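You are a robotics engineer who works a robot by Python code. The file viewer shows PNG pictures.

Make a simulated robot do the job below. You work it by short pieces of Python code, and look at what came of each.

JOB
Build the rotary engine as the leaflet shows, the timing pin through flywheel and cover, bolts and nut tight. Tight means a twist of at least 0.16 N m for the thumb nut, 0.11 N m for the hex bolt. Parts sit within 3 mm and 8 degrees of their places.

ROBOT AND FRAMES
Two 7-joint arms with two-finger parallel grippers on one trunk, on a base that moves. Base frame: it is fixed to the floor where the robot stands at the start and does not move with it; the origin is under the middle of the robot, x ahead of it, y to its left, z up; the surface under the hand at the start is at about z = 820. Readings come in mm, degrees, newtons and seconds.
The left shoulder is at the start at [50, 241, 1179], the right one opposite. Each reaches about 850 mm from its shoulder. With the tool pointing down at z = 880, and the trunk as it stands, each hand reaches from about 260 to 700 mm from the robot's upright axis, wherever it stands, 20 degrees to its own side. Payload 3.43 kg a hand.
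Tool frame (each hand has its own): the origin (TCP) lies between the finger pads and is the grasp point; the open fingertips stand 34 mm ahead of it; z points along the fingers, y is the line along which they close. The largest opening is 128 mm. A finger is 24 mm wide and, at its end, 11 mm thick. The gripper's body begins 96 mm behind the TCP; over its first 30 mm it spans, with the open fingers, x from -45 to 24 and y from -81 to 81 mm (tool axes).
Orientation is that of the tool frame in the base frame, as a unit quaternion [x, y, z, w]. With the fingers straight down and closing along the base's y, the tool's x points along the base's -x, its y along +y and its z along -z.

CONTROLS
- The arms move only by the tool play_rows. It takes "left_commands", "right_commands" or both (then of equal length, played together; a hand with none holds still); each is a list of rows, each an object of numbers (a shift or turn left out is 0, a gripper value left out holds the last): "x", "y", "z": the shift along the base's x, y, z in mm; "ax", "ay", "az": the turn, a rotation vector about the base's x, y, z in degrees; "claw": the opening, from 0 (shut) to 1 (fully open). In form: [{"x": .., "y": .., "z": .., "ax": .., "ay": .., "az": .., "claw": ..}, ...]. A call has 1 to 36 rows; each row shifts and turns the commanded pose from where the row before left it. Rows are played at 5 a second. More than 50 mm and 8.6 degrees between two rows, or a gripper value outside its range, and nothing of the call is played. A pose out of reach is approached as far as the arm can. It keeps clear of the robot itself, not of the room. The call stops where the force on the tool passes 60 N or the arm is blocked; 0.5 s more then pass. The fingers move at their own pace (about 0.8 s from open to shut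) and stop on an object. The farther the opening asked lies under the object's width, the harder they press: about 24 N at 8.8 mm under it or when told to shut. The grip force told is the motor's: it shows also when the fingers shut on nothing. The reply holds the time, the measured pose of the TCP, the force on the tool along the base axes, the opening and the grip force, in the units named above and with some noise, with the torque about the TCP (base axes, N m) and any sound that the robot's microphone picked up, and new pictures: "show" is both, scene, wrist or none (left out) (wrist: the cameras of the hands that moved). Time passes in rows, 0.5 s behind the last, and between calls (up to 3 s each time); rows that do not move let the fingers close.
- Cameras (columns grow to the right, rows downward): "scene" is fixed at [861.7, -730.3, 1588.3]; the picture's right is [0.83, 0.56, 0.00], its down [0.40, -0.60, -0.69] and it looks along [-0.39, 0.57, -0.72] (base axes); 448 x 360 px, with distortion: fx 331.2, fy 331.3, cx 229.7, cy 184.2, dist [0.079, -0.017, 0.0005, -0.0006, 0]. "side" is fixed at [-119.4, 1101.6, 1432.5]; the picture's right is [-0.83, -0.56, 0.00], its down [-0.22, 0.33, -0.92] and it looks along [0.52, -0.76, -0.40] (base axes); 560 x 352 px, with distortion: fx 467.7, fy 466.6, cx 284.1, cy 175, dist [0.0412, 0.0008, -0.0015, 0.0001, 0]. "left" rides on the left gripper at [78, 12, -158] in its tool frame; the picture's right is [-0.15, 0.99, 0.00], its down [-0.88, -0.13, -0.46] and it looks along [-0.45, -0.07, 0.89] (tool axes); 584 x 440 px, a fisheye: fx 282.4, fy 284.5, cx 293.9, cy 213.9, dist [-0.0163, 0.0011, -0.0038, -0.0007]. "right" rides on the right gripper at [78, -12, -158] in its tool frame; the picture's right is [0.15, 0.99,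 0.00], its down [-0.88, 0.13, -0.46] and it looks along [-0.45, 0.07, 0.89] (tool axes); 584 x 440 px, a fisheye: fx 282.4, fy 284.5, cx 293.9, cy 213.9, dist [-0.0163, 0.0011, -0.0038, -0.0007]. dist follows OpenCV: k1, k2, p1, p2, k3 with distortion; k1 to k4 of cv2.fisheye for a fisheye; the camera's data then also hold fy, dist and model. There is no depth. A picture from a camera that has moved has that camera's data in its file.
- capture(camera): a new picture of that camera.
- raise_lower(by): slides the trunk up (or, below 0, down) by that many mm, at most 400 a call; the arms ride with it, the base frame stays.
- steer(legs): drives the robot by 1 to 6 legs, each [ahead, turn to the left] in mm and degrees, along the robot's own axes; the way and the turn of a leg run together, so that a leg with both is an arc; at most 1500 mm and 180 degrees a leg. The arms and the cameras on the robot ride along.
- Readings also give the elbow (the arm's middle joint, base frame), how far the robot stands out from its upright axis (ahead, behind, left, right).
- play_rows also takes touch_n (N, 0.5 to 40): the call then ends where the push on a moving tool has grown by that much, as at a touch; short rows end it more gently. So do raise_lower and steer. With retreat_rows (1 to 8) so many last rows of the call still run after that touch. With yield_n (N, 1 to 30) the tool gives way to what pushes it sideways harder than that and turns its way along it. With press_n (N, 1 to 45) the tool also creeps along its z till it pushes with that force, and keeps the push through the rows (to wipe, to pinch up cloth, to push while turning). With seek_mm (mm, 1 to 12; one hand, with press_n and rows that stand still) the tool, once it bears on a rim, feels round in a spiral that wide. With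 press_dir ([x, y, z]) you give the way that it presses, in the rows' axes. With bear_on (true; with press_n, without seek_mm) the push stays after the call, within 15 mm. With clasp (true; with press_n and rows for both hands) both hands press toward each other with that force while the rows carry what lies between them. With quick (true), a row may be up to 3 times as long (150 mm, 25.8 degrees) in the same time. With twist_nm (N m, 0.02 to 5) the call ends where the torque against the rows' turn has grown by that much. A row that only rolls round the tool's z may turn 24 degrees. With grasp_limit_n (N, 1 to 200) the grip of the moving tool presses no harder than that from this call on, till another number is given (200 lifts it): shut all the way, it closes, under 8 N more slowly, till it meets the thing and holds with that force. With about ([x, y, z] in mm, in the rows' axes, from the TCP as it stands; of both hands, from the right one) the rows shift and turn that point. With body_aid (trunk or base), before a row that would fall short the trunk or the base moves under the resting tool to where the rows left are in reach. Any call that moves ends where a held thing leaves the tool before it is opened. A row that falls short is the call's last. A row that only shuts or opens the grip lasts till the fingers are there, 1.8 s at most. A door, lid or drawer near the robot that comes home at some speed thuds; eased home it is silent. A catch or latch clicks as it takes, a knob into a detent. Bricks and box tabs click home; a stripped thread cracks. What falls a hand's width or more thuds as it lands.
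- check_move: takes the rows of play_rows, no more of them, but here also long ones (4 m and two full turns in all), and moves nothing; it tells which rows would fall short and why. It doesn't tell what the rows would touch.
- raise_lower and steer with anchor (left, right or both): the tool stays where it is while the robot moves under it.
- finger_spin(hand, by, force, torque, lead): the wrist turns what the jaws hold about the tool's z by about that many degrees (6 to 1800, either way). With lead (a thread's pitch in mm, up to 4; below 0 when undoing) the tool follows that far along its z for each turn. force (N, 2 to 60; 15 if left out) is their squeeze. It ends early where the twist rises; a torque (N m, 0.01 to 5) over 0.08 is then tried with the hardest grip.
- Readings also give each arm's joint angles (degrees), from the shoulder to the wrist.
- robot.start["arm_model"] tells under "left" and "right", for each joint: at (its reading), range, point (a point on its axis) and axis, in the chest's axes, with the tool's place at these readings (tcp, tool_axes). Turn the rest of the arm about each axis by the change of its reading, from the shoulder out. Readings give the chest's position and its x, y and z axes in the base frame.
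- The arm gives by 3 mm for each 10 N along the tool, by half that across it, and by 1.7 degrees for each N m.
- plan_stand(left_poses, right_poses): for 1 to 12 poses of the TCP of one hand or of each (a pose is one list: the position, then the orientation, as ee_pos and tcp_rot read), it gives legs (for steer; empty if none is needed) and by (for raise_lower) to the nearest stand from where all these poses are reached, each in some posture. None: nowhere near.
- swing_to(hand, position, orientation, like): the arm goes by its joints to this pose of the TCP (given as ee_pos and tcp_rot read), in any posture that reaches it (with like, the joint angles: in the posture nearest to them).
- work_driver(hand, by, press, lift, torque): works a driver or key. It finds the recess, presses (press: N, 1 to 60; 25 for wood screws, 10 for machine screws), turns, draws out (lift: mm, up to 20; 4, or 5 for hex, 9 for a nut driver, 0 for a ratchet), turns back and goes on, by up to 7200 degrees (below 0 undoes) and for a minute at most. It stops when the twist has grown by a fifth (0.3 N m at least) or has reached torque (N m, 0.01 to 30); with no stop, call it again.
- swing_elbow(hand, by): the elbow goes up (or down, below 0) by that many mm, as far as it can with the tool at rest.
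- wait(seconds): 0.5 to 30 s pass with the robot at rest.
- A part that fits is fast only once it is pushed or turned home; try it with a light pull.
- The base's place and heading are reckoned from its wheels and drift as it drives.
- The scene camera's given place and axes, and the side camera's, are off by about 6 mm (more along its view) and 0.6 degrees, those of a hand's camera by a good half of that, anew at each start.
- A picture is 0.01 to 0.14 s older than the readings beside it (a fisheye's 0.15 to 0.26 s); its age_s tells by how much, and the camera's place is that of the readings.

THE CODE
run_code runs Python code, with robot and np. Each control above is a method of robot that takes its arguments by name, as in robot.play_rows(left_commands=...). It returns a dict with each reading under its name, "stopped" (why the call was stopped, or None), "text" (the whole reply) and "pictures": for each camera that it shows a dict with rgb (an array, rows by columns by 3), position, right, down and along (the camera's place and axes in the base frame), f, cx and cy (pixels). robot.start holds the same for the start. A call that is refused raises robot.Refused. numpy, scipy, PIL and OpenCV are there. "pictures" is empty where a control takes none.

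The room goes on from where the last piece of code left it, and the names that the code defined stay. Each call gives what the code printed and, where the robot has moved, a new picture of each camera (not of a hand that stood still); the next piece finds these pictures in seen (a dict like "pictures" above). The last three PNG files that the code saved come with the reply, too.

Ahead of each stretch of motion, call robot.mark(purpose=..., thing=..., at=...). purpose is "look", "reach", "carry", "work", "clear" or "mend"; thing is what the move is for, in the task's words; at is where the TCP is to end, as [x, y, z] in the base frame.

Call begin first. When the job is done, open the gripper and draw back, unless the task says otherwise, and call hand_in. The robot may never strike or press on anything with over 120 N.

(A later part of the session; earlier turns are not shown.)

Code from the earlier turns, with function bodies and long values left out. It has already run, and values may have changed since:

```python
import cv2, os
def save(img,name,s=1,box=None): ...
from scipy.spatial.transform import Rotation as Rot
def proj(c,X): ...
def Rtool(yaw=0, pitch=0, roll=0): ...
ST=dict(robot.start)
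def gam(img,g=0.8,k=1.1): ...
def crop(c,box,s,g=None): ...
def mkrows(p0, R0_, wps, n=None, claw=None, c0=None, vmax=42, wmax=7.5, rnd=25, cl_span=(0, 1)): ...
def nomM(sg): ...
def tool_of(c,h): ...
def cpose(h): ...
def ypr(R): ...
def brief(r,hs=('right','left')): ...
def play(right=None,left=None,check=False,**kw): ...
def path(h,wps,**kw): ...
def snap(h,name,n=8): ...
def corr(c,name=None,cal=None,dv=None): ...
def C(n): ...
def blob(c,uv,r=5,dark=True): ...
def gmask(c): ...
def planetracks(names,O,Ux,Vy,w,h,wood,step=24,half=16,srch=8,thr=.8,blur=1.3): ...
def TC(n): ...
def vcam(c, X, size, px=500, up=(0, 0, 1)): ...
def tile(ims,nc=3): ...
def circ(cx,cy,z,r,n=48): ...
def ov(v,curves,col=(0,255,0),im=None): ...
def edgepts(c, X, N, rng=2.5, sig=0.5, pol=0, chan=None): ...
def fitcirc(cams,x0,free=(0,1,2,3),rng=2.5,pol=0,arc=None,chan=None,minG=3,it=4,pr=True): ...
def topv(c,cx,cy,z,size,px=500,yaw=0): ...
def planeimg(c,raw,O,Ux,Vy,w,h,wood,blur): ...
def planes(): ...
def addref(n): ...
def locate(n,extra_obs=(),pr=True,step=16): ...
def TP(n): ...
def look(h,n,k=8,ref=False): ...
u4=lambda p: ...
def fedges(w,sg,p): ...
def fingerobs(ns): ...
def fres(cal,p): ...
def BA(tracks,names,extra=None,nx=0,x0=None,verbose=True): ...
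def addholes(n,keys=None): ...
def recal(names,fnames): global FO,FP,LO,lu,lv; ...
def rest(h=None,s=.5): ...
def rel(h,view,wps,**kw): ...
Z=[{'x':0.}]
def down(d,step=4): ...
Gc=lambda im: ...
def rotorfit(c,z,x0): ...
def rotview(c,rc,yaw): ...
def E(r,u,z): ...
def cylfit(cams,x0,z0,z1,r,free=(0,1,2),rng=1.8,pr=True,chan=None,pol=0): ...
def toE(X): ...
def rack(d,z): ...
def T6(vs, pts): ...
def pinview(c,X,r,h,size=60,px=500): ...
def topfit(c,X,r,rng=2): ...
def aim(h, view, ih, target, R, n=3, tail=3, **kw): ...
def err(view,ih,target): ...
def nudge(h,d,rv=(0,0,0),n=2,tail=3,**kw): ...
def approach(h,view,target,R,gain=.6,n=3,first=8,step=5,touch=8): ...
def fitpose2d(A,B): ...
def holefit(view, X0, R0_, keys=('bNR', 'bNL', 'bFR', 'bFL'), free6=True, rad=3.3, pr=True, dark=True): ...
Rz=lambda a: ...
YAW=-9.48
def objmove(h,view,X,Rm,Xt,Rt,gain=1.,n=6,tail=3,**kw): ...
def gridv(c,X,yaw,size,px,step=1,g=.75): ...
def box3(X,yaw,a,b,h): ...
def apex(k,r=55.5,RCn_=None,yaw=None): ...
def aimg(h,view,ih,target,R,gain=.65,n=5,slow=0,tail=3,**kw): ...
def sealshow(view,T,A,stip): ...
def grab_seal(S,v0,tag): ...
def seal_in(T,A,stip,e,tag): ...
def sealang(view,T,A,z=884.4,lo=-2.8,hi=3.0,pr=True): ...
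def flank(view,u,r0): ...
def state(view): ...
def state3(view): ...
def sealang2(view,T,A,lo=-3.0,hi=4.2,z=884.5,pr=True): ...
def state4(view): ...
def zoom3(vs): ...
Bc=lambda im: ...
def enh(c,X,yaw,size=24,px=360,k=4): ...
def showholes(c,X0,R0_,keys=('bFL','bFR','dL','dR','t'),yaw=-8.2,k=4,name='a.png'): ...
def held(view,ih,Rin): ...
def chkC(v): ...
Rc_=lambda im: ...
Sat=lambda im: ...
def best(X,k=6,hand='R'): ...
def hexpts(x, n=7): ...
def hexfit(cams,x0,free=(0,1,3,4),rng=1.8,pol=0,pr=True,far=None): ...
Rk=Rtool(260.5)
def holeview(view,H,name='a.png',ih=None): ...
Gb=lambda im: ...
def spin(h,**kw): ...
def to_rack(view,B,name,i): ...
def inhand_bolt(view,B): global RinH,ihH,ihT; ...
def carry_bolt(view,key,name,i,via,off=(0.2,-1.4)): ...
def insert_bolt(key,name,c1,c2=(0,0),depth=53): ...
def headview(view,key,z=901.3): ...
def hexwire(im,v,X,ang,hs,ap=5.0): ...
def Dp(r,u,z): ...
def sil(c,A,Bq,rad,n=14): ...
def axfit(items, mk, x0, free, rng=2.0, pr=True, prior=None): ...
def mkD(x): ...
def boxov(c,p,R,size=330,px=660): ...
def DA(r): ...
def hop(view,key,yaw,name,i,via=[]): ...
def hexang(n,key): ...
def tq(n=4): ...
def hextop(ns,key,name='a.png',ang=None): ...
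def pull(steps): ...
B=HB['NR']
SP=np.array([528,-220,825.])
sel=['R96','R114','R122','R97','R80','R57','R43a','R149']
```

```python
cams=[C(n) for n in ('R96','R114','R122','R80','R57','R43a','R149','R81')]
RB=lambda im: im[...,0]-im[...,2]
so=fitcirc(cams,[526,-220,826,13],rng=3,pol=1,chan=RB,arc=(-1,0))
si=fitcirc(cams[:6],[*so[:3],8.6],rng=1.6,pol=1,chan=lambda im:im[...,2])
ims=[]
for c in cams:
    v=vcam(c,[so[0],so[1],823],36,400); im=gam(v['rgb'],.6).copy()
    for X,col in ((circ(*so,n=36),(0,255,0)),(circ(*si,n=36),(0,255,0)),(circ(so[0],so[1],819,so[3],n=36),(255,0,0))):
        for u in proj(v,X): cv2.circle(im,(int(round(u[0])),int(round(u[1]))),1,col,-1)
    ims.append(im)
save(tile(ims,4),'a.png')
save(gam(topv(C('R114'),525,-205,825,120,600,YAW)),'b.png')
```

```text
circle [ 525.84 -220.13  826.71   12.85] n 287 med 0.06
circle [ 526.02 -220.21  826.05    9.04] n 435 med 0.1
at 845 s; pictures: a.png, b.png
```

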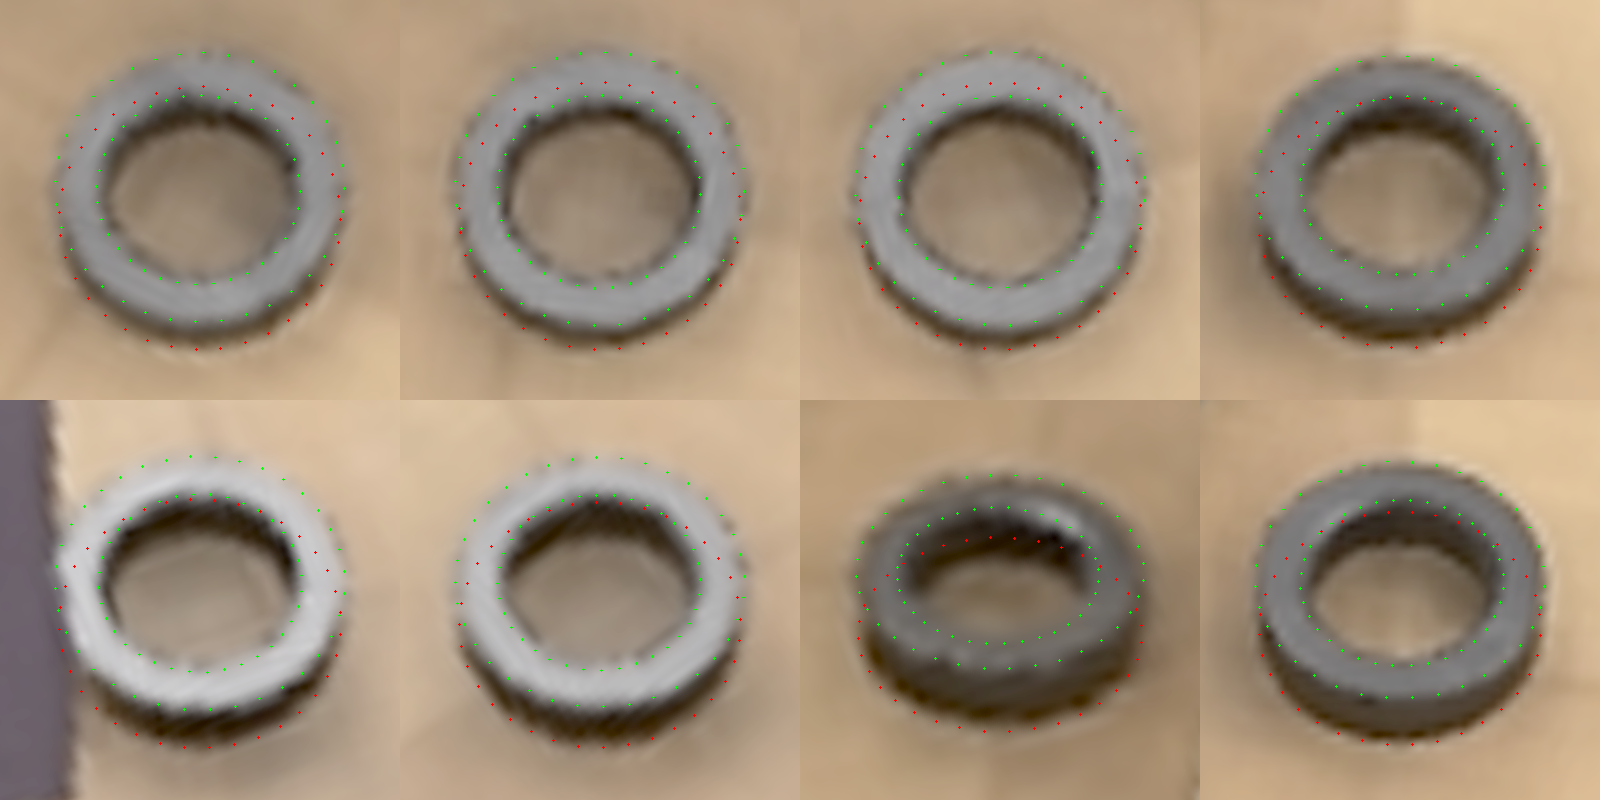

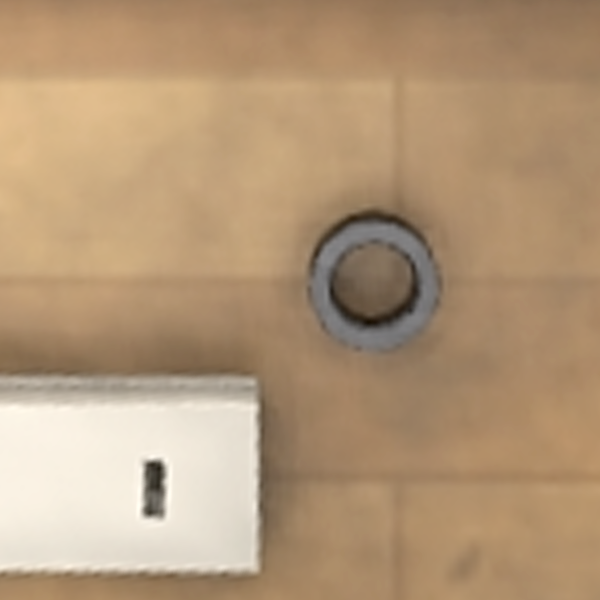

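```python
SP=np.array([525.9,-220.15,826.4]); Rs=Rtool(170.5)
robot.mark(purpose='reach',thing='spacer ring',at=[525.9,-220.2,854.5])
p,R=TP('R149')
rows=rel('right','R149',[(p+[0,0,25],None),([490,-40,950],Rs),([SP[0],SP[1]+25,905],Rs),([SP[0],SP[1]+1.5,890],Rs)],rnd=18,claw=42,cl_span=(.3,.8))+down(10,3.4)
P=p+np.cumsum([[r.get('x',0),r.get('y',0),r['z']] for r in rows],0); print(P.round(0).tolist())
r=play(right=rows+Z*3,check=True)
look('right','R150'); x=fitcirc([C('R150')],[*SP,12.9],free=(0,1,3),rng=2,pol=1,chan=RB,arc=(-1,0.2))
```

```text
[[468.0, 59.0, 942.0], [472.0, 43.0, 955.0], [480.0, 4.0, 953.0], [489.0, -34.0, 950.0], [497.0, -72.0, 941.0], [506.0, -110.0, 930.0], [515.0, -147.0, 919.0], [523.0, -185.0, 908.0], [526.0, -211.0, 895.0], [526.0, -219.0, 890.0], [526.0, -219.0, 887.0], [526.0, -219.0, 883.0], [526.0, -219.0, 880.0]]
t=848.2 stopped=None
 right p=[ 524.4 -220.8  878.5] ypr=[170.38   0.11   0.29] F=[0.2, 0.3, 1.0] T=[0.01, -0.02, 0.01] w=41.9 gf=0.0 q=[  67   77  -81  133 -102   84   77]
 right joints allow a turn about the tool's z of: [90.0, -250.0]
R150 pts 67 med 0.21 dv [-0.99  0.15 -0.72  0.09  0.04  0.04] TCP [ 523.33 -220.45  877.86] ypr [170.42   0.17   0.21]
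circle [ 525.67 -220.2   826.4    12.88] n 41 med 0.06
at 848 s; pictures: scene, right, side
```

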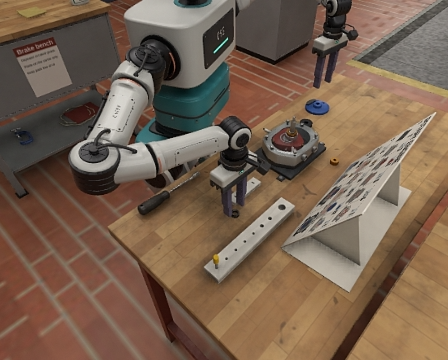

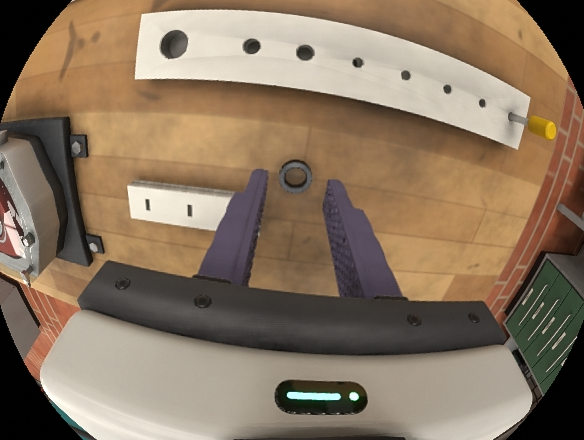

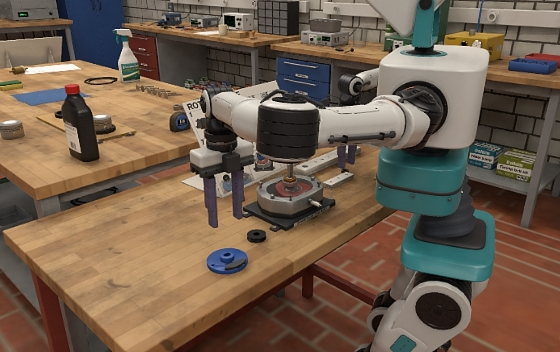

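```python
approach('right','R150',[525.75,-220.2,855.0],Rs,gain=.7,first=9,step=3.5,touch=5)
look('right','R151'); x=fitcirc([C('R151')],[*SP,12.9],free=(0,1,3),rng=2,pol=1,chan=RB,arc=(-1,0.2)); print(ST['right_mean force'])
```

```text
t=850.2 stopped=None
 right p=[ 526.6 -217.8  855.2] ypr=[170.34   0.19   0.19] F=[-0.3, -0.2, 0.0] T=[0.0, 0.0, 0.02] w=41.9 gf=0.0 q=[  65   76  -82  132 -106   82   77]
 right joints allow a turn about the tool's z of: [90.0, -250.0]
R151 pts 49 med 0.21 dv [-0.15 -0.91 -0.58 -0.08  0.04  0.08] TCP [ 526.31 -219.01  854.67] ypr [170.41   0.22   0.27]
circle [ 525.7  -220.21  826.4    12.93] n 41 med 0.09
[-0.15, -0.05, 0.13]
at 850 s; pictures: scene, right, side
```

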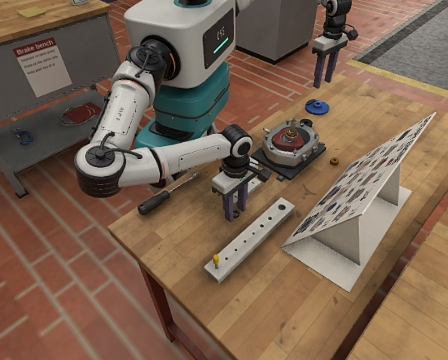

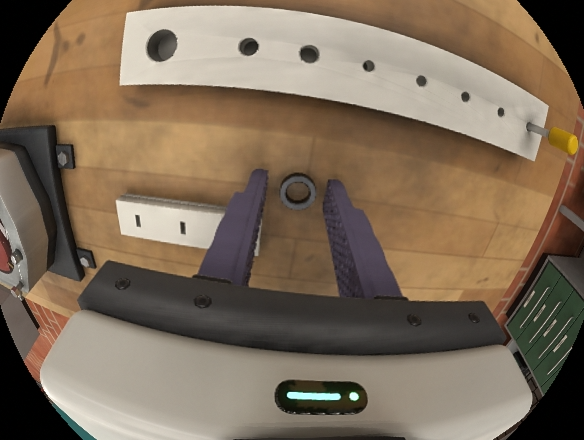

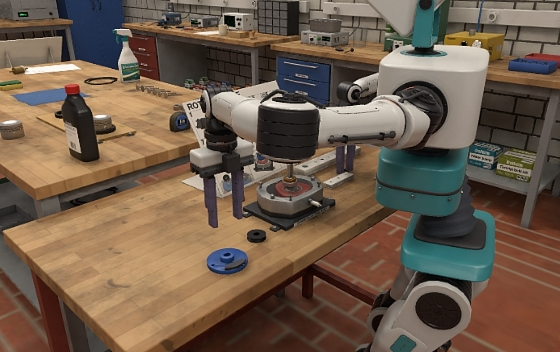

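```python
play(right=[dict(x=-0.2,y=-0.5,z=-0.4,claw=34/128),{'claw':0.}]+Z*2)
look('right','R152'); c=C('R152')
x=fitcirc([c],[*SP,9.0],free=(0,1,3),rng=1.6,pol=1,chan=lambda im:im[...,2])
p,R=TP('R152'); ihS=R.T@(np.array([x[0],x[1],819.2])-p); RinS=R.T; print(ihS,ST['right_mean force'])
v=vcam(c,[x[0],x[1],823],44,600); im=gam(v['rgb'],.6).copy()
for u in proj(v,circ(*x,n=36)): cv2.circle(im,(int(round(u[0])),int(round(u[1]))),1,(0,255,0),-1)
save(im,'a.png')
```

```text
t=851.8 stopped=None
 right p=[ 526.8 -220.   853.9] ypr=[170.42   0.2    0.22] F=[0.5, 0.7, -0.3] T=[0.03, -0.01, 0.0] w=24.3 gf=24.2 q=[  64   76  -82  132 -106   82   77]
 right joints allow a turn about the tool's z of: [90.0, -250.0]
R152 pts 47 med 0.2 dv [-0.57  0.27  0.66 -0.01  0.08  0.03] TCP [ 526.06 -219.8   854.68] ypr [170.45   0.27   0.24]
circle [ 525.73 -219.72  826.4     9.09] n 67 med 0.21
[-0.169 -0.172 35.48 ] [0.22, -0.21, 0.18]
at 852 s; pictures: scene, right, side, a.png
```

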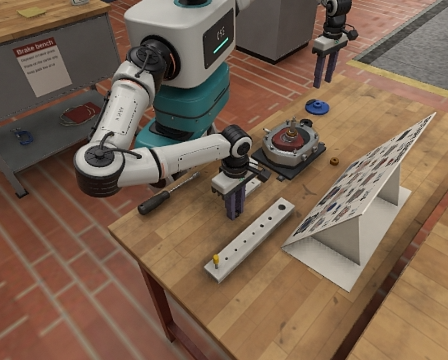

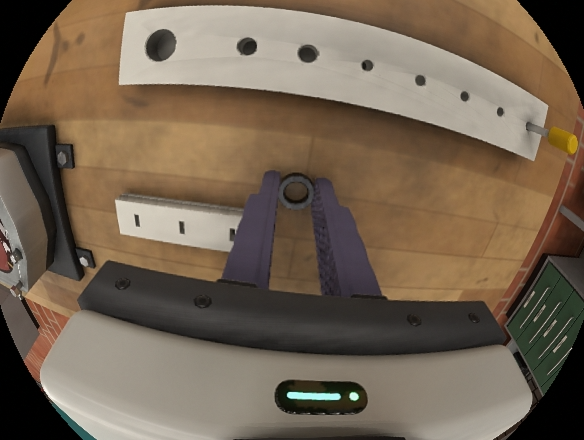

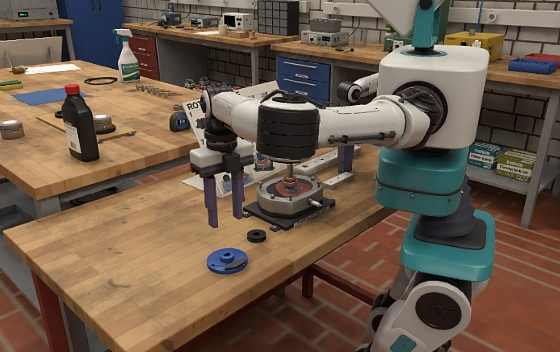

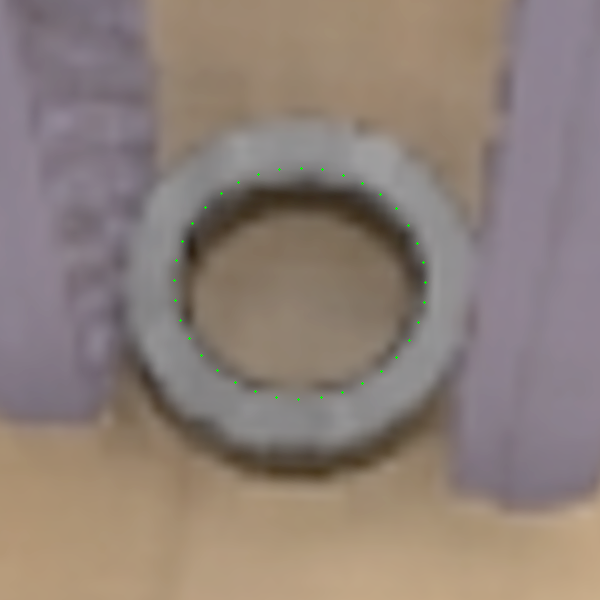

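```python
Rt=Rz(0)@RinS.T; Rt=Rtool(170.45,0.1,0.1); XS=E(0,0,915.8); pt=XS-Rt@ihS
robot.mark(purpose='carry',thing='spacer ring',at=[float(x) for x in pt.round(1)])
wps=[(p+[0,0,45],None),([545,-130,975],Rt),([537,30,1030],Rt),([pt[0],pt[1]-4,1030],Rt),([pt[0],pt[1]-1.2,1024],Rt)]
rows=rel('right','R152',wps,rnd=22)+down(9,3)
P=p+np.cumsum([[r.get('x',0),r.get('y',0),r['z']] for r in rows],0); print(P.round(0).tolist())
r=play(right=rows+Z*3,check=True)
def shaftview(view,ih,Rin,top,rad,name='a.png',size=60):
    X,Rm=held(view,ih,Rin); c=C(view); print('bottom',X.round(2),'r,u',toE(X).round(2),'tilt',Rot.from_matrix(Rm).as_euler('ZYX',degrees=True).round(2))
    v=vcam(c,E(0,0,(X[2]+956)/2),size,800); im=gam(v['rgb'],.7).copy()
    for XX,col in ((circ(*E(0,0,956.5),8),(255,0,0)),(circ(*E(0,0,972),4),(255,0,0)),(circ(*(X+Rm@[0,0,top]),rad),(0,255,0))):
        for u in proj(v,XX): cv2.circle(im,(int(round(u[0])),int(round(u[1]))),1,col,-1)
    save(im,name)
look('right','R153'); shaftview('R153',ihS,RinS,7.2,9.05)
```

```text
[[526.0, -220.0, 866.0], [527.0, -217.0, 896.0], [532.0, -191.0, 924.0], [539.0, -159.0, 950.0], [544.0, -127.0, 975.0], [543.0, -89.0, 989.0], [541.0, -50.0, 1003.0], [539.0, -11.0, 1016.0], [537.0, 28.0, 1028.0], [535.0, 69.0, 1030.0], [534.0, 98.0, 1028.0], [534.0, 105.0, 1024.0], [534.0, 105.0, 1021.0], [534.0, 105.0, 1018.0], [534.0, 105.0, 1015.0]]
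t=855.5 stopped=None
 right p=[ 532.4  105.1 1015.9] ypr=[170.33  -0.24  -0.27] F=[-0.1, 1.0, -0.3] T=[-0.02, 0.0, 0.02] w=24.3 gf=24.5 q=[ 94  11 -82  99 -84  98 110]
 right joints allow a turn about the tool's z of: [60.0, -280.0]
R153 pts 181 med 0.12 dv [ 0.6   1.32 -0.1  -0.11 -0.03  0.01] TCP [ 533.04  106.14 1015.78] ypr [170.34  -0.29  -0.16]
bottom [533.1  106.41 980.3 ] r,u [ 0.44 -0.24] tilt [-0.11 -0.62  0.3 ]
at 856 s; pictures: scene, right, side, a.png
```

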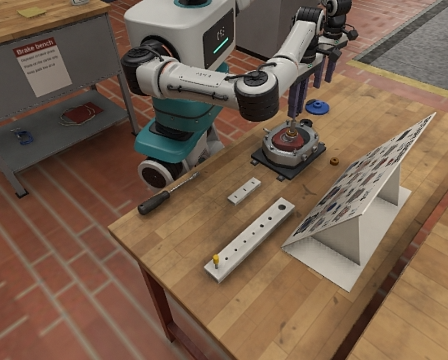

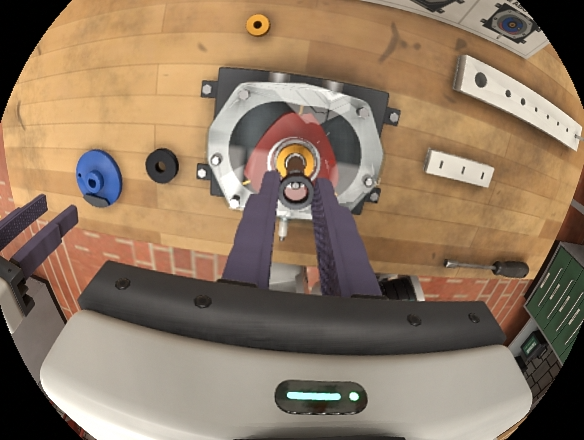

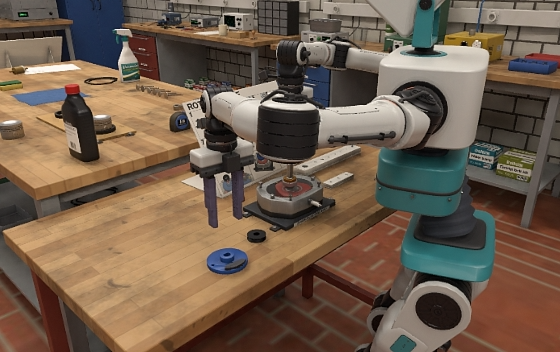

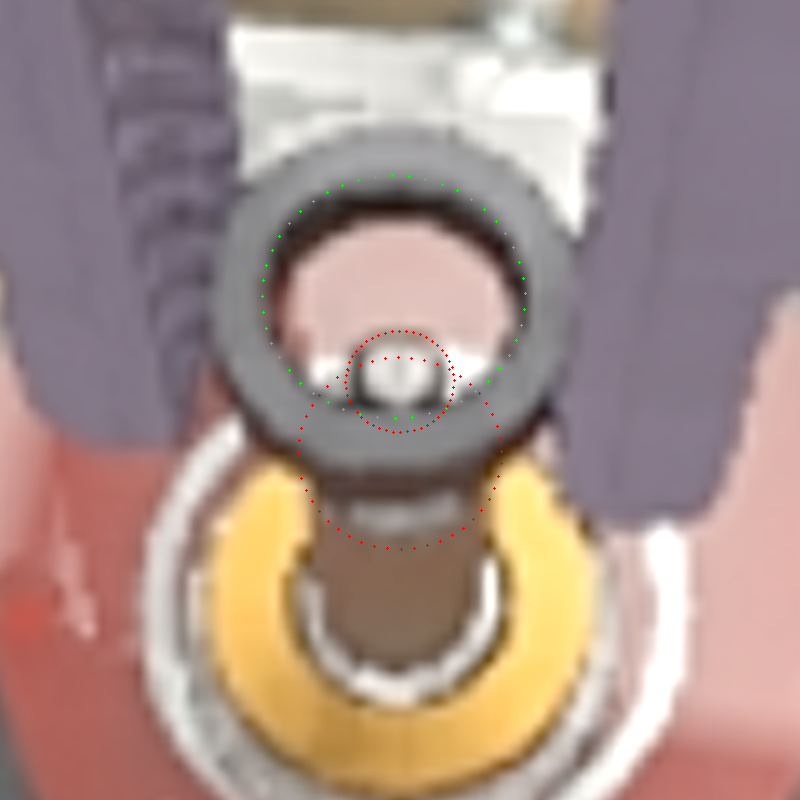

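```python
rows=[dict(x=0.05,y=0.05,z=-3.4,ay=0.08,ax=-0.04) for i in range(6)]
play(right=rows+Z*2,touch_n=4)
look('right','R154'); shaftview('R154',ihS,RinS,7.2,9.05)
```

```text
t=857.3 stopped=None
 right p=[535.6 104.9 994.5] ypr=[170.32   0.07   0.18] F=[-1.3, -0.4, -0.7] T=[0.02, 0.02, -0.01] w=24.3 gf=24.3 q=[ 92  11 -83  99 -86  97 109]
 right joints allow a turn about the tool's z of: [60.0, -280.0]
R154 pts 194 med 0.12 dv [-0.96  1.08  1.17 -0.02  0.05  0.08] TCP [534.49 105.81 995.78] ypr [170.39   0.12   0.21]
bottom [534.25 105.9  960.3 ] r,u [0.75 0.98] tilt [-0.06 -0.15  0.01]
at 857 s; pictures: scene, right, side, a.png
```

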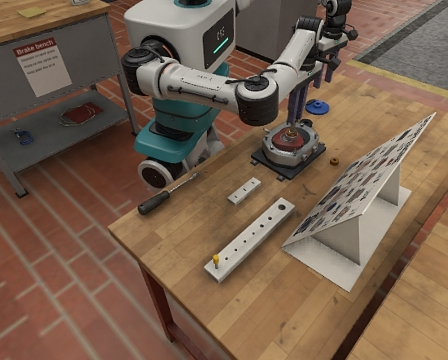

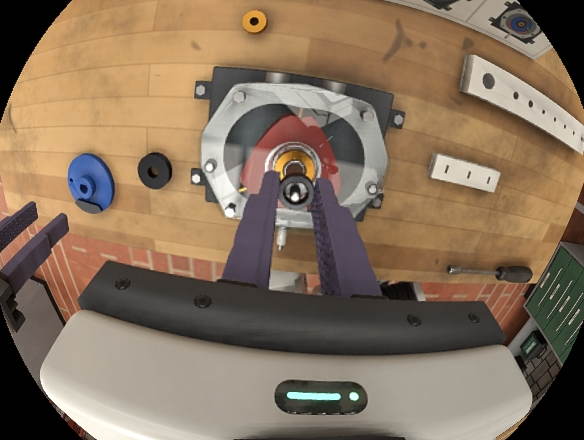

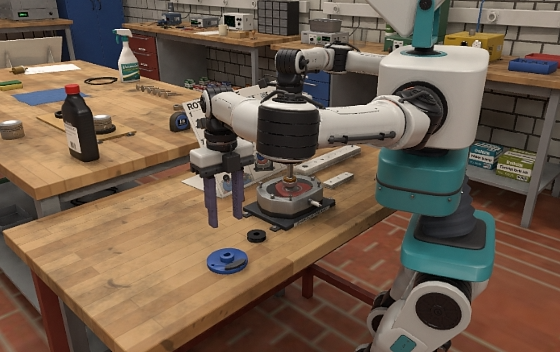

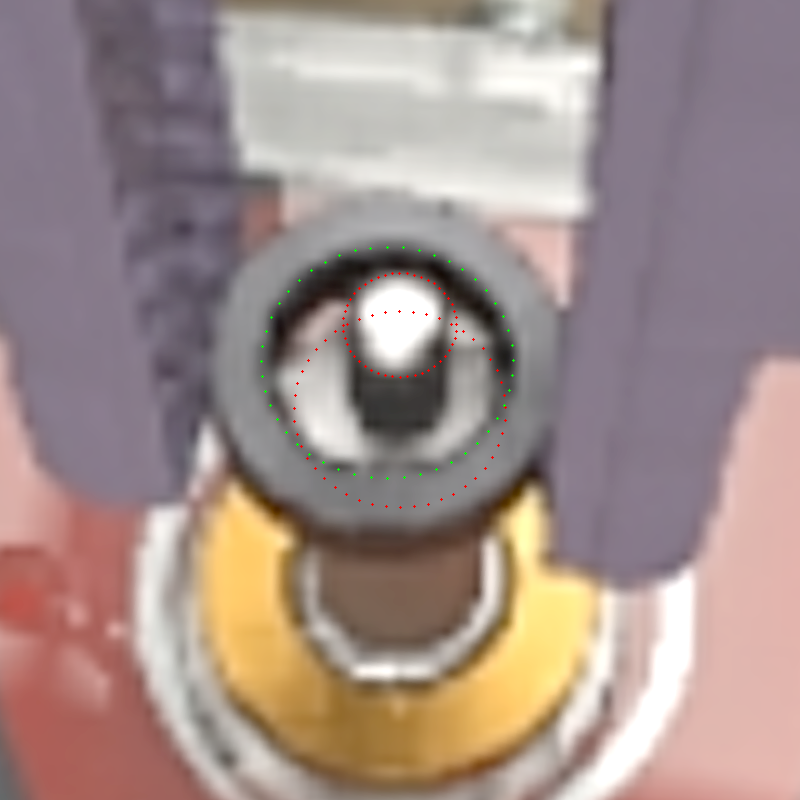

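```python
rows=[dict(x=-0.3,y=0.3,z=-0.9)]*2+down(10,2)+down(28,4)+down(8,2)
play(right=[dict(r) for r in rows]+Z*2,touch_n=5)
look('right','R155'); shaftview('R155',ihS,RinS,7.2,9.05,size=75)
```

```text
t=859.0 stopped=stopped in row 6 (right hand): the force on the tool changed by as much as was asked; the commanded pose now lies on the row's line, as far along as the tool got
 right p=[534.7 107.  991.1] ypr=[170.37   0.1    0.29] F=[0.0, -0.7, 0.0] T=[0.0, 0.03, 0.02] w=24.3 gf=23.3 q=[ 92  11 -84  99 -87  96 109]
 right joints allow a turn about the tool's z of: [60.0, -280.0] | stopped in row 6 (right hand): the force on the tool changed by as much as was asked; the commanded pose now lies on the row's line, as far along as the tool got
R155 pts 196 med 0.12 dv [-0.93  0.12 -0.07 -0.03  0.05  0.03] TCP [533.6  107.03 991.09] ypr [170.4    0.14   0.33]
bottom [533.34 107.04 955.61] r,u [-0.23 -0.11] tilt [-0.05 -0.11 -0.11]
at 859 s; pictures: scene, right, side, a.png
```

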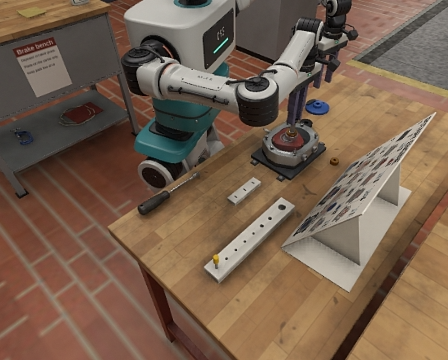

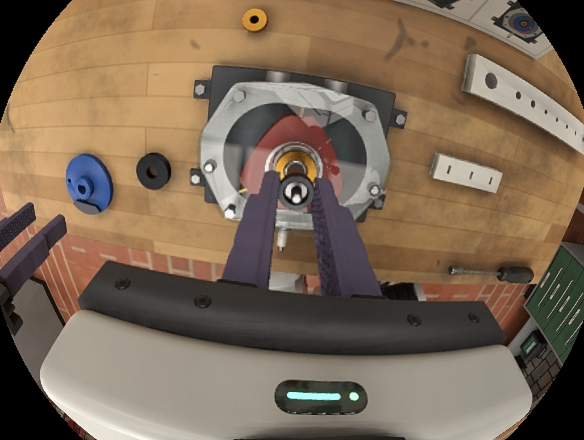

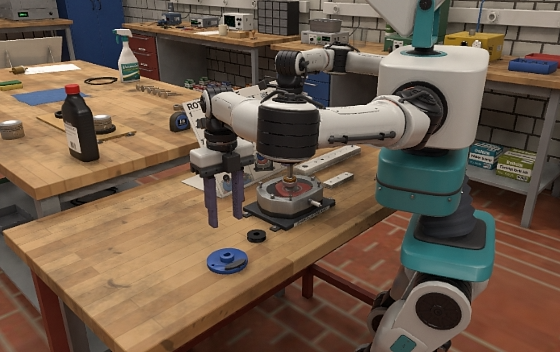

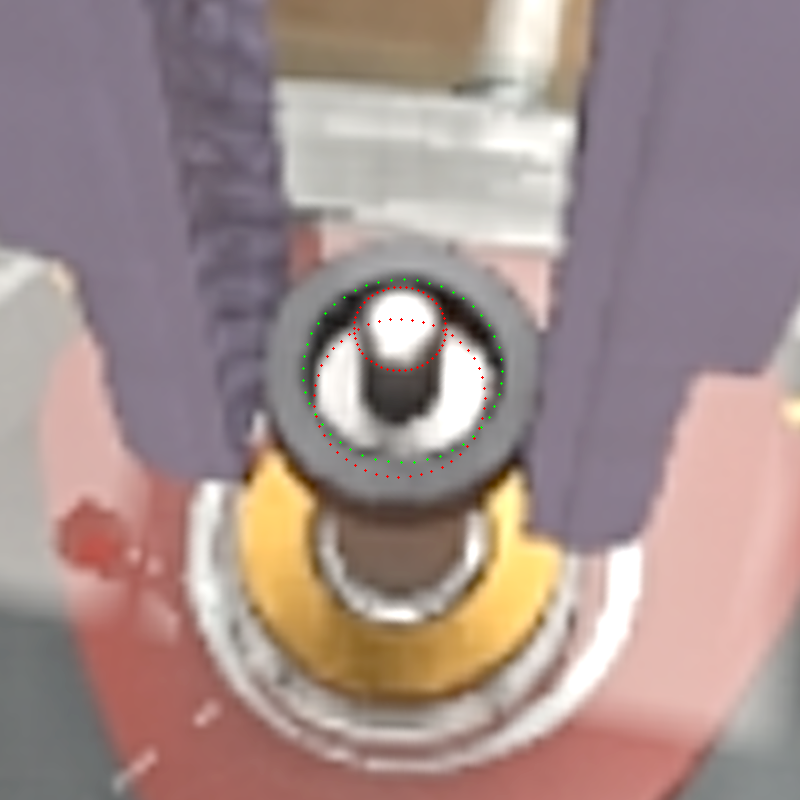

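```python
rows=[dict(y=-0.1,z=-1.)]*2+down(6,2)+down(28,4)+down(8,2)
play(right=[dict(r) for r in rows]+Z*2,touch_n=8)
look('right','R156'); shaftview('R156',ihS,RinS,7.2,9.05,size=75)
```

```text
t=862.8 stopped=stopped in row 16 (right hand): the force on the tool changed by as much as was asked; the commanded pose now lies on the row's line, as far along as the tool got
 right p=[533.  105.6 952.4] ypr=[170.38   0.09   0.18] F=[0.2, -0.5, -0.1] T=[-0.02, 0.01, 0.01] w=24.3 gf=24.1 q=[ 89  11 -87 100 -91  93 109]
 right joints allow a turn about the tool's z of: [60.0, -280.0] | stopped in row 16 (right hand): the force on the tool changed by as much as was asked; the commanded pose now lies on the row's line, as far along as the tool got
R156 pts 165 med 0.14 dv [ 0.44  1.55 -0.31 -0.09  0.03  0.03] TCP [533.41 106.87 952.09] ypr [170.41   0.1    0.28]
bottom [533.19 106.91 916.61] r,u [-0.07 -0.24] tilt [-0.04 -0.16 -0.06]
at 863 s; pictures: scene, right, side, a.png
```

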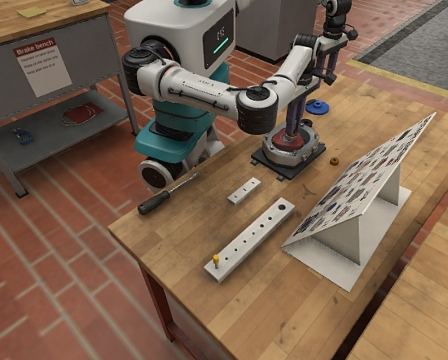

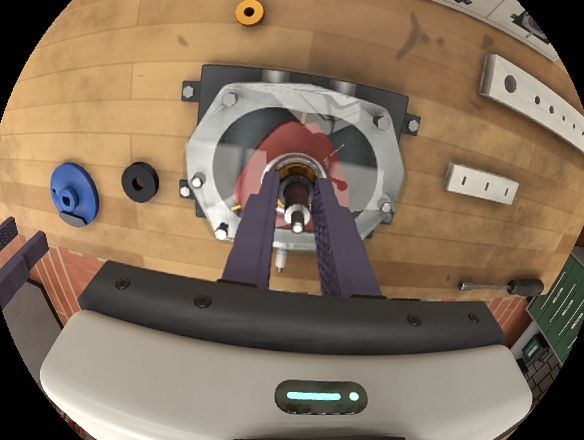

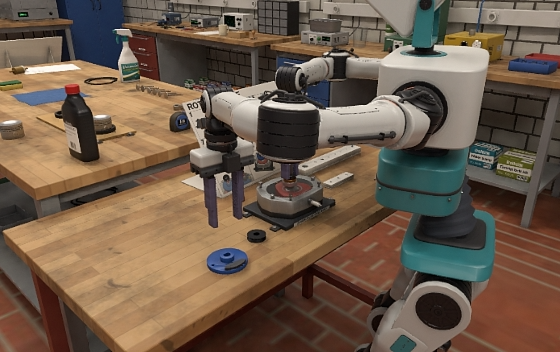

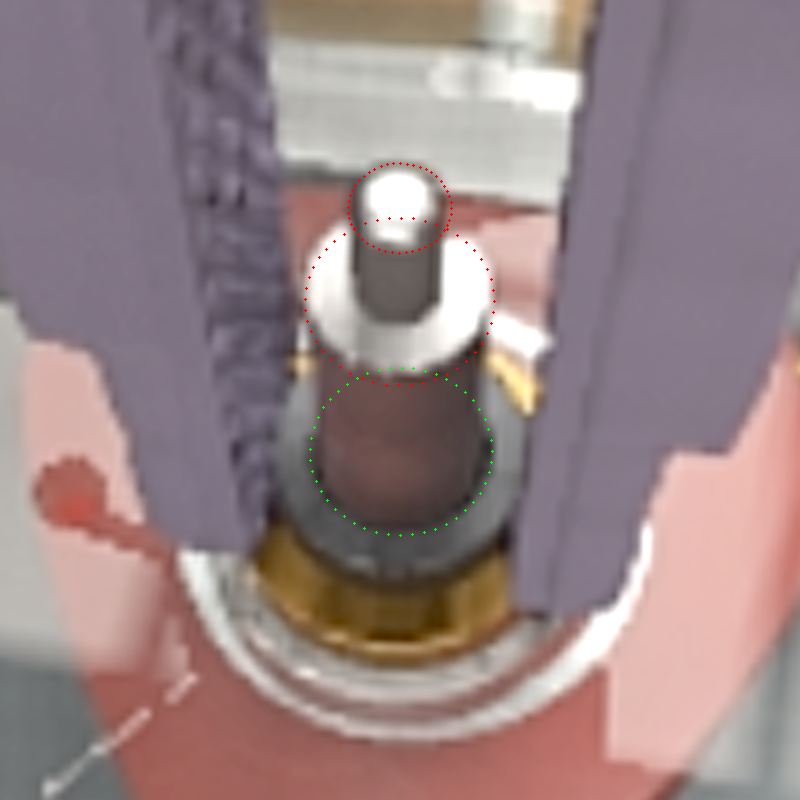

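```python
TH=E(38,0,891); print(best(TH,40))
sel=['R101','R102','R107','R112','R131','R132','R146','R147','R149','R141','R153','R155']
ims=[]
for n in sel:
    im=enh(C(n),E(38,0,890.5),YAW,size=20,px=300,k=3).copy()
    c=C(n)
    for z,col in((895.8,(255,255,0)),(885.6,(0,255,255))):
        X=circ(*E(38,0,z),2.8,n=20); Y=np.array([c['position']+(x-c['position'])*(890.5-c['position'][2])/(z-c['position'][2]) for x in X])
        for y in Y:
            r_,u_=toE(y); cv2.circle(im,(int(round(149.5+15*(r_-38))),int(round(149.5-15*u_))),1,col,-1)
    cv2.putText(im,n,(5,15),0,.5,(255,255,255),1); ims.append(im)
save(tile(ims,4),'a.png')
sel=['R132','R133','R141','R142','R143','R146','R147','R99']
ims=[]
for n in sel:
    im=gam(topv(C(n),*E(0,0,0)[:2],956.5,28,392,YAW)).copy()
    cv2.circle(im,(196,196),112,(255,0,0),1); cv2.line(im,(0,196+84),(391,196+84),(0,255,0),1); cv2.putText(im,n,(5,15),0,.5,(255,255,255),1); ims.append(im)
save(tile(ims,4),'b.png')
```

```text
[(182, 'R66', 26), (183, 'R53', 26), (183, 'R67', 26), (183, 'R68', 26), (184, 'R52', 26), (184, 'R54', 26), (184, 'R55', 26), (184, 'R65', 26), (186, 'R15', 34), (188, 'R62', 12), (190, 'R71', 29), (190, 'R72', 29), (190, 'R73', 29), (190, 'R74', 29), (190, 'R75', 29), (191, 'R76', 30), (191, 'R77', 30), (191, 'R78', 29), (192, 'R79', 29), (196, 'R147', 5), (196, 'R148', 5), (197, 'R149', 5), (200, 'R132', 13), (200, 'R133', 14), (204, 'R29', 31), (205, 'R146', 5), (205, 'R51', 23), (206, 'R64', 23), (208, 'R143', 20), (209, 'R103', 21), (209, 'R142', 20), (210, 'R70', 26), (211, 'R102', 20), (211, 'R41', 29), (212, 'R106', 24), (212, 'R107', 24), (214, 'R50', 19), (215, 'R108', 25), (216, 'R141', 19), (216, 'R61', 11)]
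at 863 s; pictures: a.png, b.png
```

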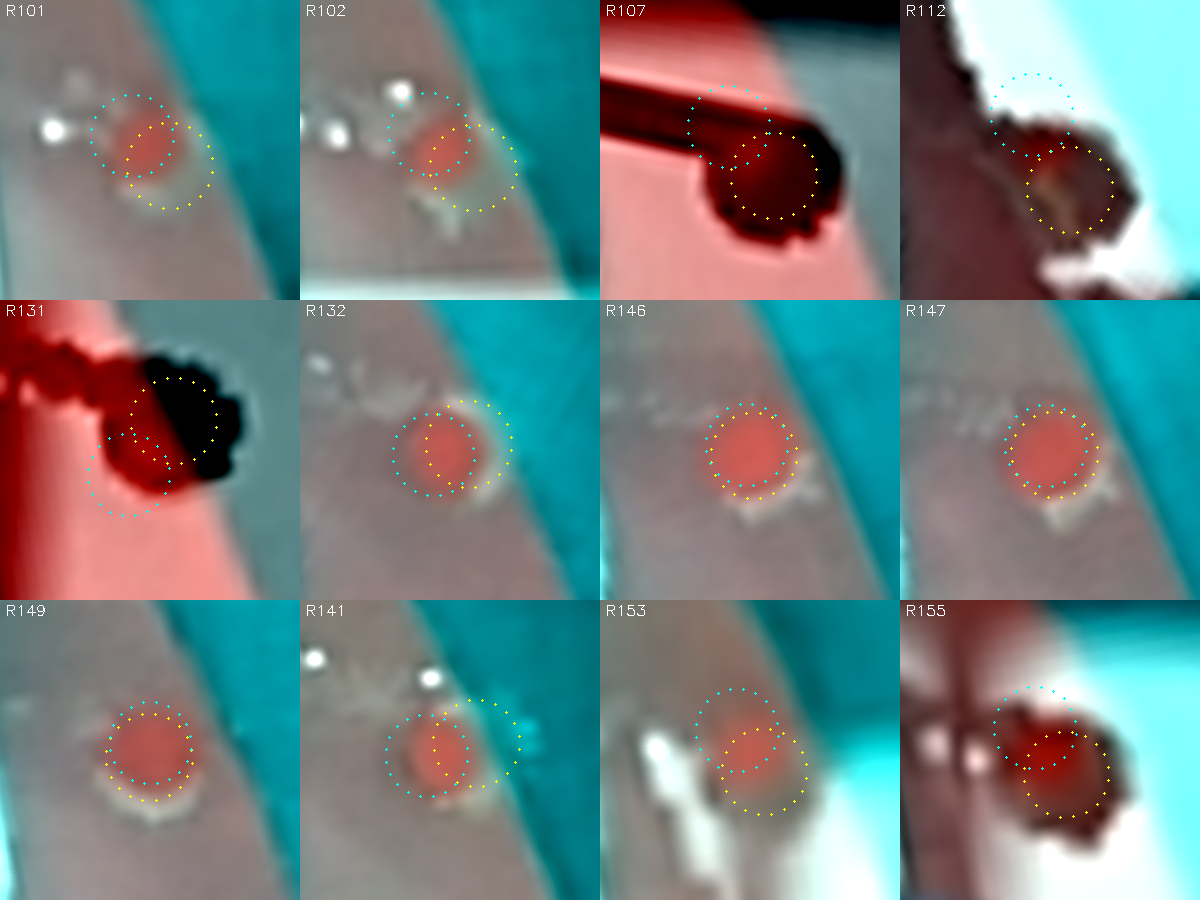

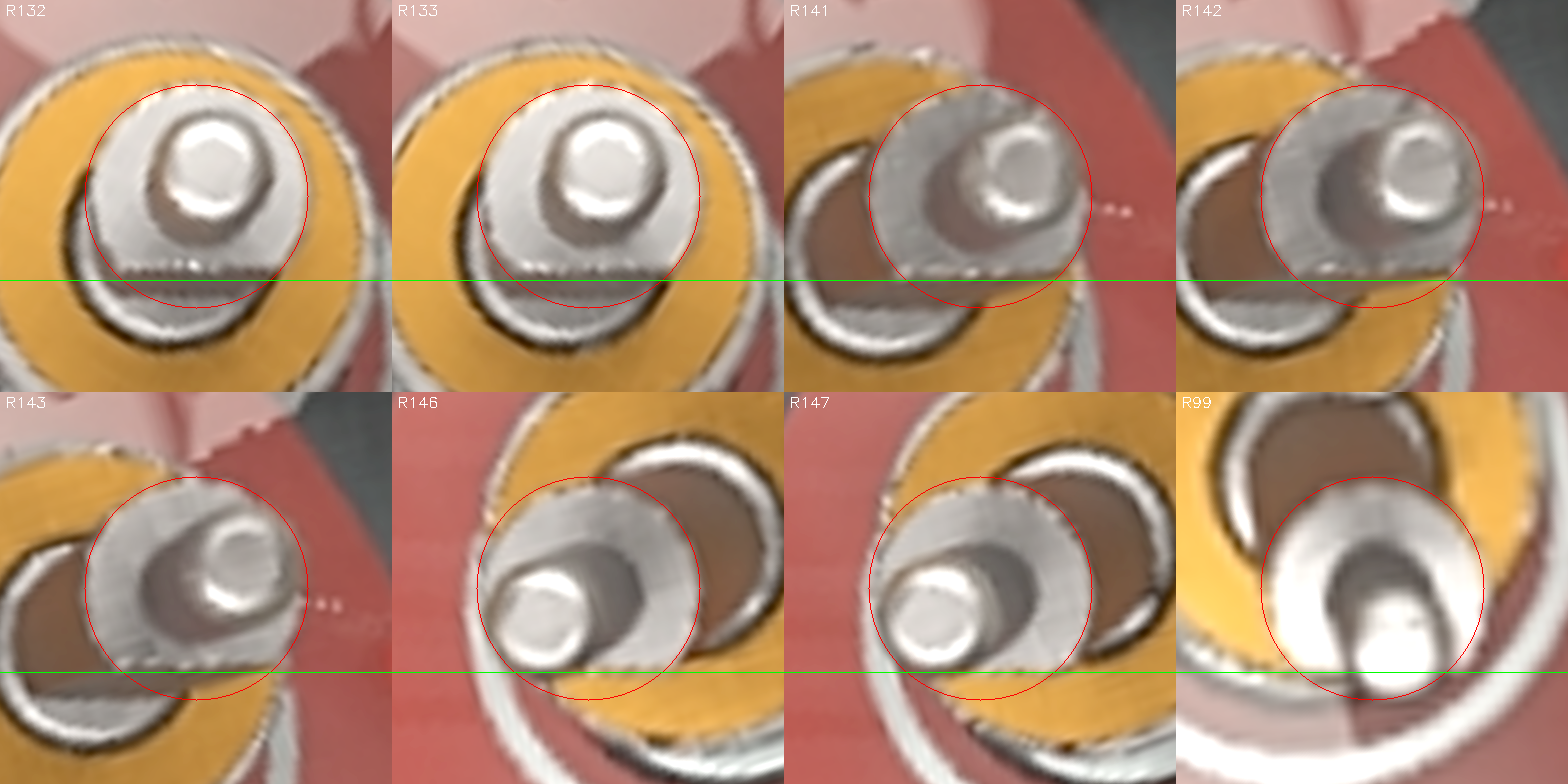

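```python
robot.mark(purpose='clear',thing='spacer ring',at=[533.4,106.9,1020])
play(right=[{'claw':36/128}]+Z)
PN=np.array([590.34,-400.34,892.8])
robot.mark(purpose='reach',thing='timing pin',at=[590.3,-400.3,913.])
p,R=TP('R156')
wps=[(p+[0,0,76],None),([555,-30,1018],Rtool(195)),([PN[0],PN[1]+30,965],Rk),([PN[0],PN[1]+1.5,952],Rk)]
rows=rel('right','R156',wps,rnd=22,claw=32,cl_span=(.4,.8))+down(12,4)
P=p+np.cumsum([[r.get('x',0),r.get('y',0),r['z']] for r in rows],0); print(P.round(0).tolist())
r=play(right=rows+Z*2,check=True)
look('right','R157')
look('left','L16'); c=C('L16')
FW=np.array([500.9,416.3,841.1])
save(np.hstack([gam(topv(c,FW[0],FW[1],829,110,770,0),.6),gam(topv(c,FW[0],FW[1],841.1,44,770,0),.6)]),'a.png')
```

```text
t=863.8 stopped=None
 right p=[533.  105.7 952.3] ypr=[170.38   0.13   0.19] F=[0.6, 0.0, -0.6] T=[-0.01, -0.01, 0.0] w=36.5 gf=0.1 q=[ 89  11 -87 100 -91  93 109]
 right joints allow a turn about the tool's z of: [60.0, -280.0]
[[533.0, 107.0, 963.0], [533.0, 107.0, 994.0], [535.0, 98.0, 1026.0], [541.0, 60.0, 1025.0], [547.0, 20.0, 1022.0], [553.0, -21.0, 1019.0], [558.0, -59.0, 1013.0], [562.0, -97.0, 1008.0], [566.0, -135.0, 1002.0], [570.0, -173.0, 996.0], [574.0, -211.0, 990.0], [578.0, -249.0, 984.0], [582.0, -287.0, 978.0], [586.0, -325.0, 972.0], [589.0, -362.0, 966.0], [590.0, -390.0, 956.0], [590.0, -399.0, 952.0], [590.0, -399.0, 948.0], [590.0, -399.0, 944.0], [590.0, -399.0, 940.0]]
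t=868.3 stopped=None
 right p=[ 591.1 -399.1  942.5] ypr=[-99.54   0.28  -0.07] F=[0.0, 0.6, -0.9] T=[-0.01, 0.0, 0.04] w=32.6 gf=0.0 q=[ 74  94 -75 110 -90  89 -53]
 right joints allow a turn about the tool's z of: [220.0, -110.0]
R157 pts 96 med 0.27 dv [-1.18 -0.29 -1.06  0.01 -0.04 -0.05] TCP [ 589.99 -399.33  941.4 ] ypr [-99.59   0.26  -0.03]
L16 pts 133 med 0.09 dv [ 1.39  1.    0.29  0.13 -0.08 -0.03] TCP [500.82 413.6  959.72] ypr [162.91  -0.09  -0.23]
at 868 s; pictures: scene, right, side, a.png
```

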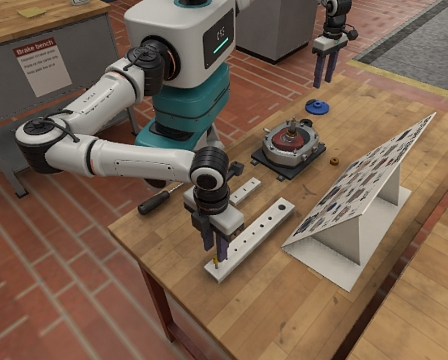

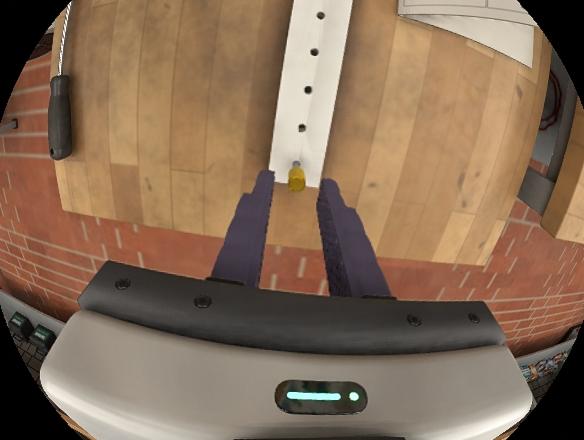

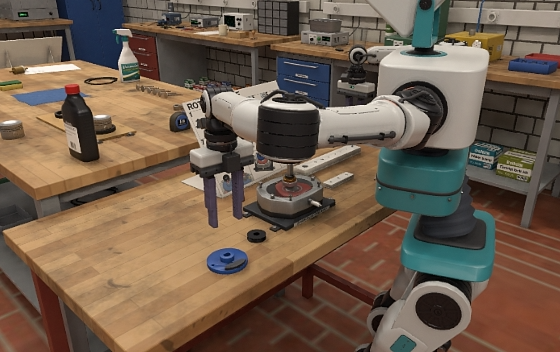

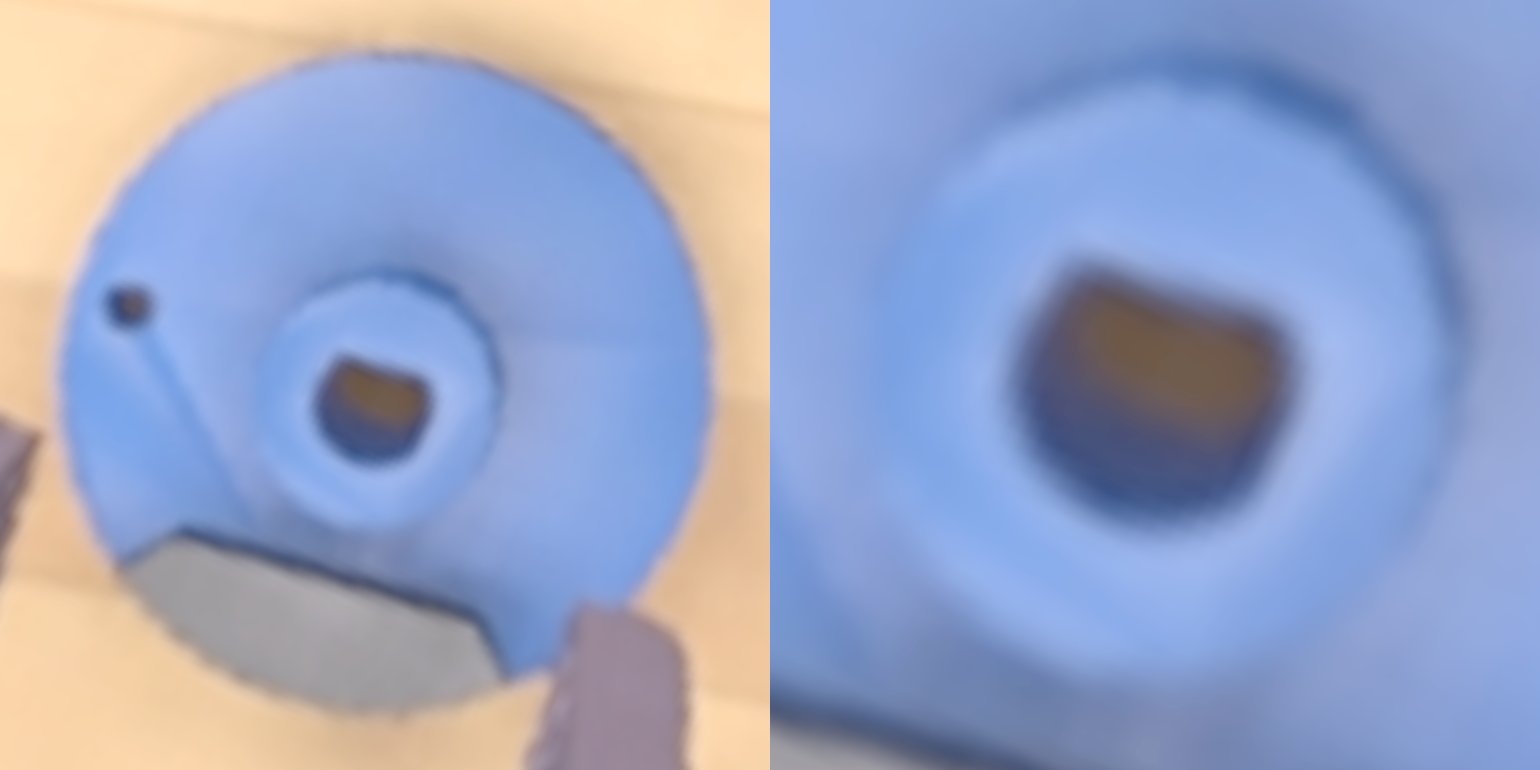

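```python
robot.mark(purpose='reach',thing='flywheel',at=[500.9,416.3,864.6])
p,R=TP('L16'); Rf=Rtool(163)
rows=mkrows(p,R,[([FW[0],FW[1]-0.8,895],Rf)],n=4,vmax=30)+down(12,4)
play(left=rows+Z*3,check=True)
look('left','L17'); c=C('L17')
Bl=lambda im: im[...,2]-im[...,0]
fo=fitcirc([c],[FW[0],FW[1],829,47],free=(0,1,3),rng=2,pol=-1,chan=Bl,arc=(-.5,.5))
save(gam(topv(c,FW[0],FW[1],829,110,770,0),.6),'a.png')
```

```text
t=870.4 stopped=None
 left p=[501.8 414.4 883.1] ypr=[162.81  -0.08  -0.12] F=[-0.2, 0.2, -0.2] T=[0.01, 0.0, 0.02] w=51.9 gf=0.0 q=[ 102   65 -116  111  -91   74   17]
 left joints allow a turn about the tool's z of: [190.0, -150.0]
L17 pts 89 med 0.13 dv [-0.05  0.76 -0.64  0.09 -0.    0.11] TCP [501.66 415.29 882.53] ypr [162.93  -0.05  -0.2 ]
circle [500.8  416.3  829.    46.88] n 16 med 0.1
at 870 s; pictures: scene, left, side, a.png
```

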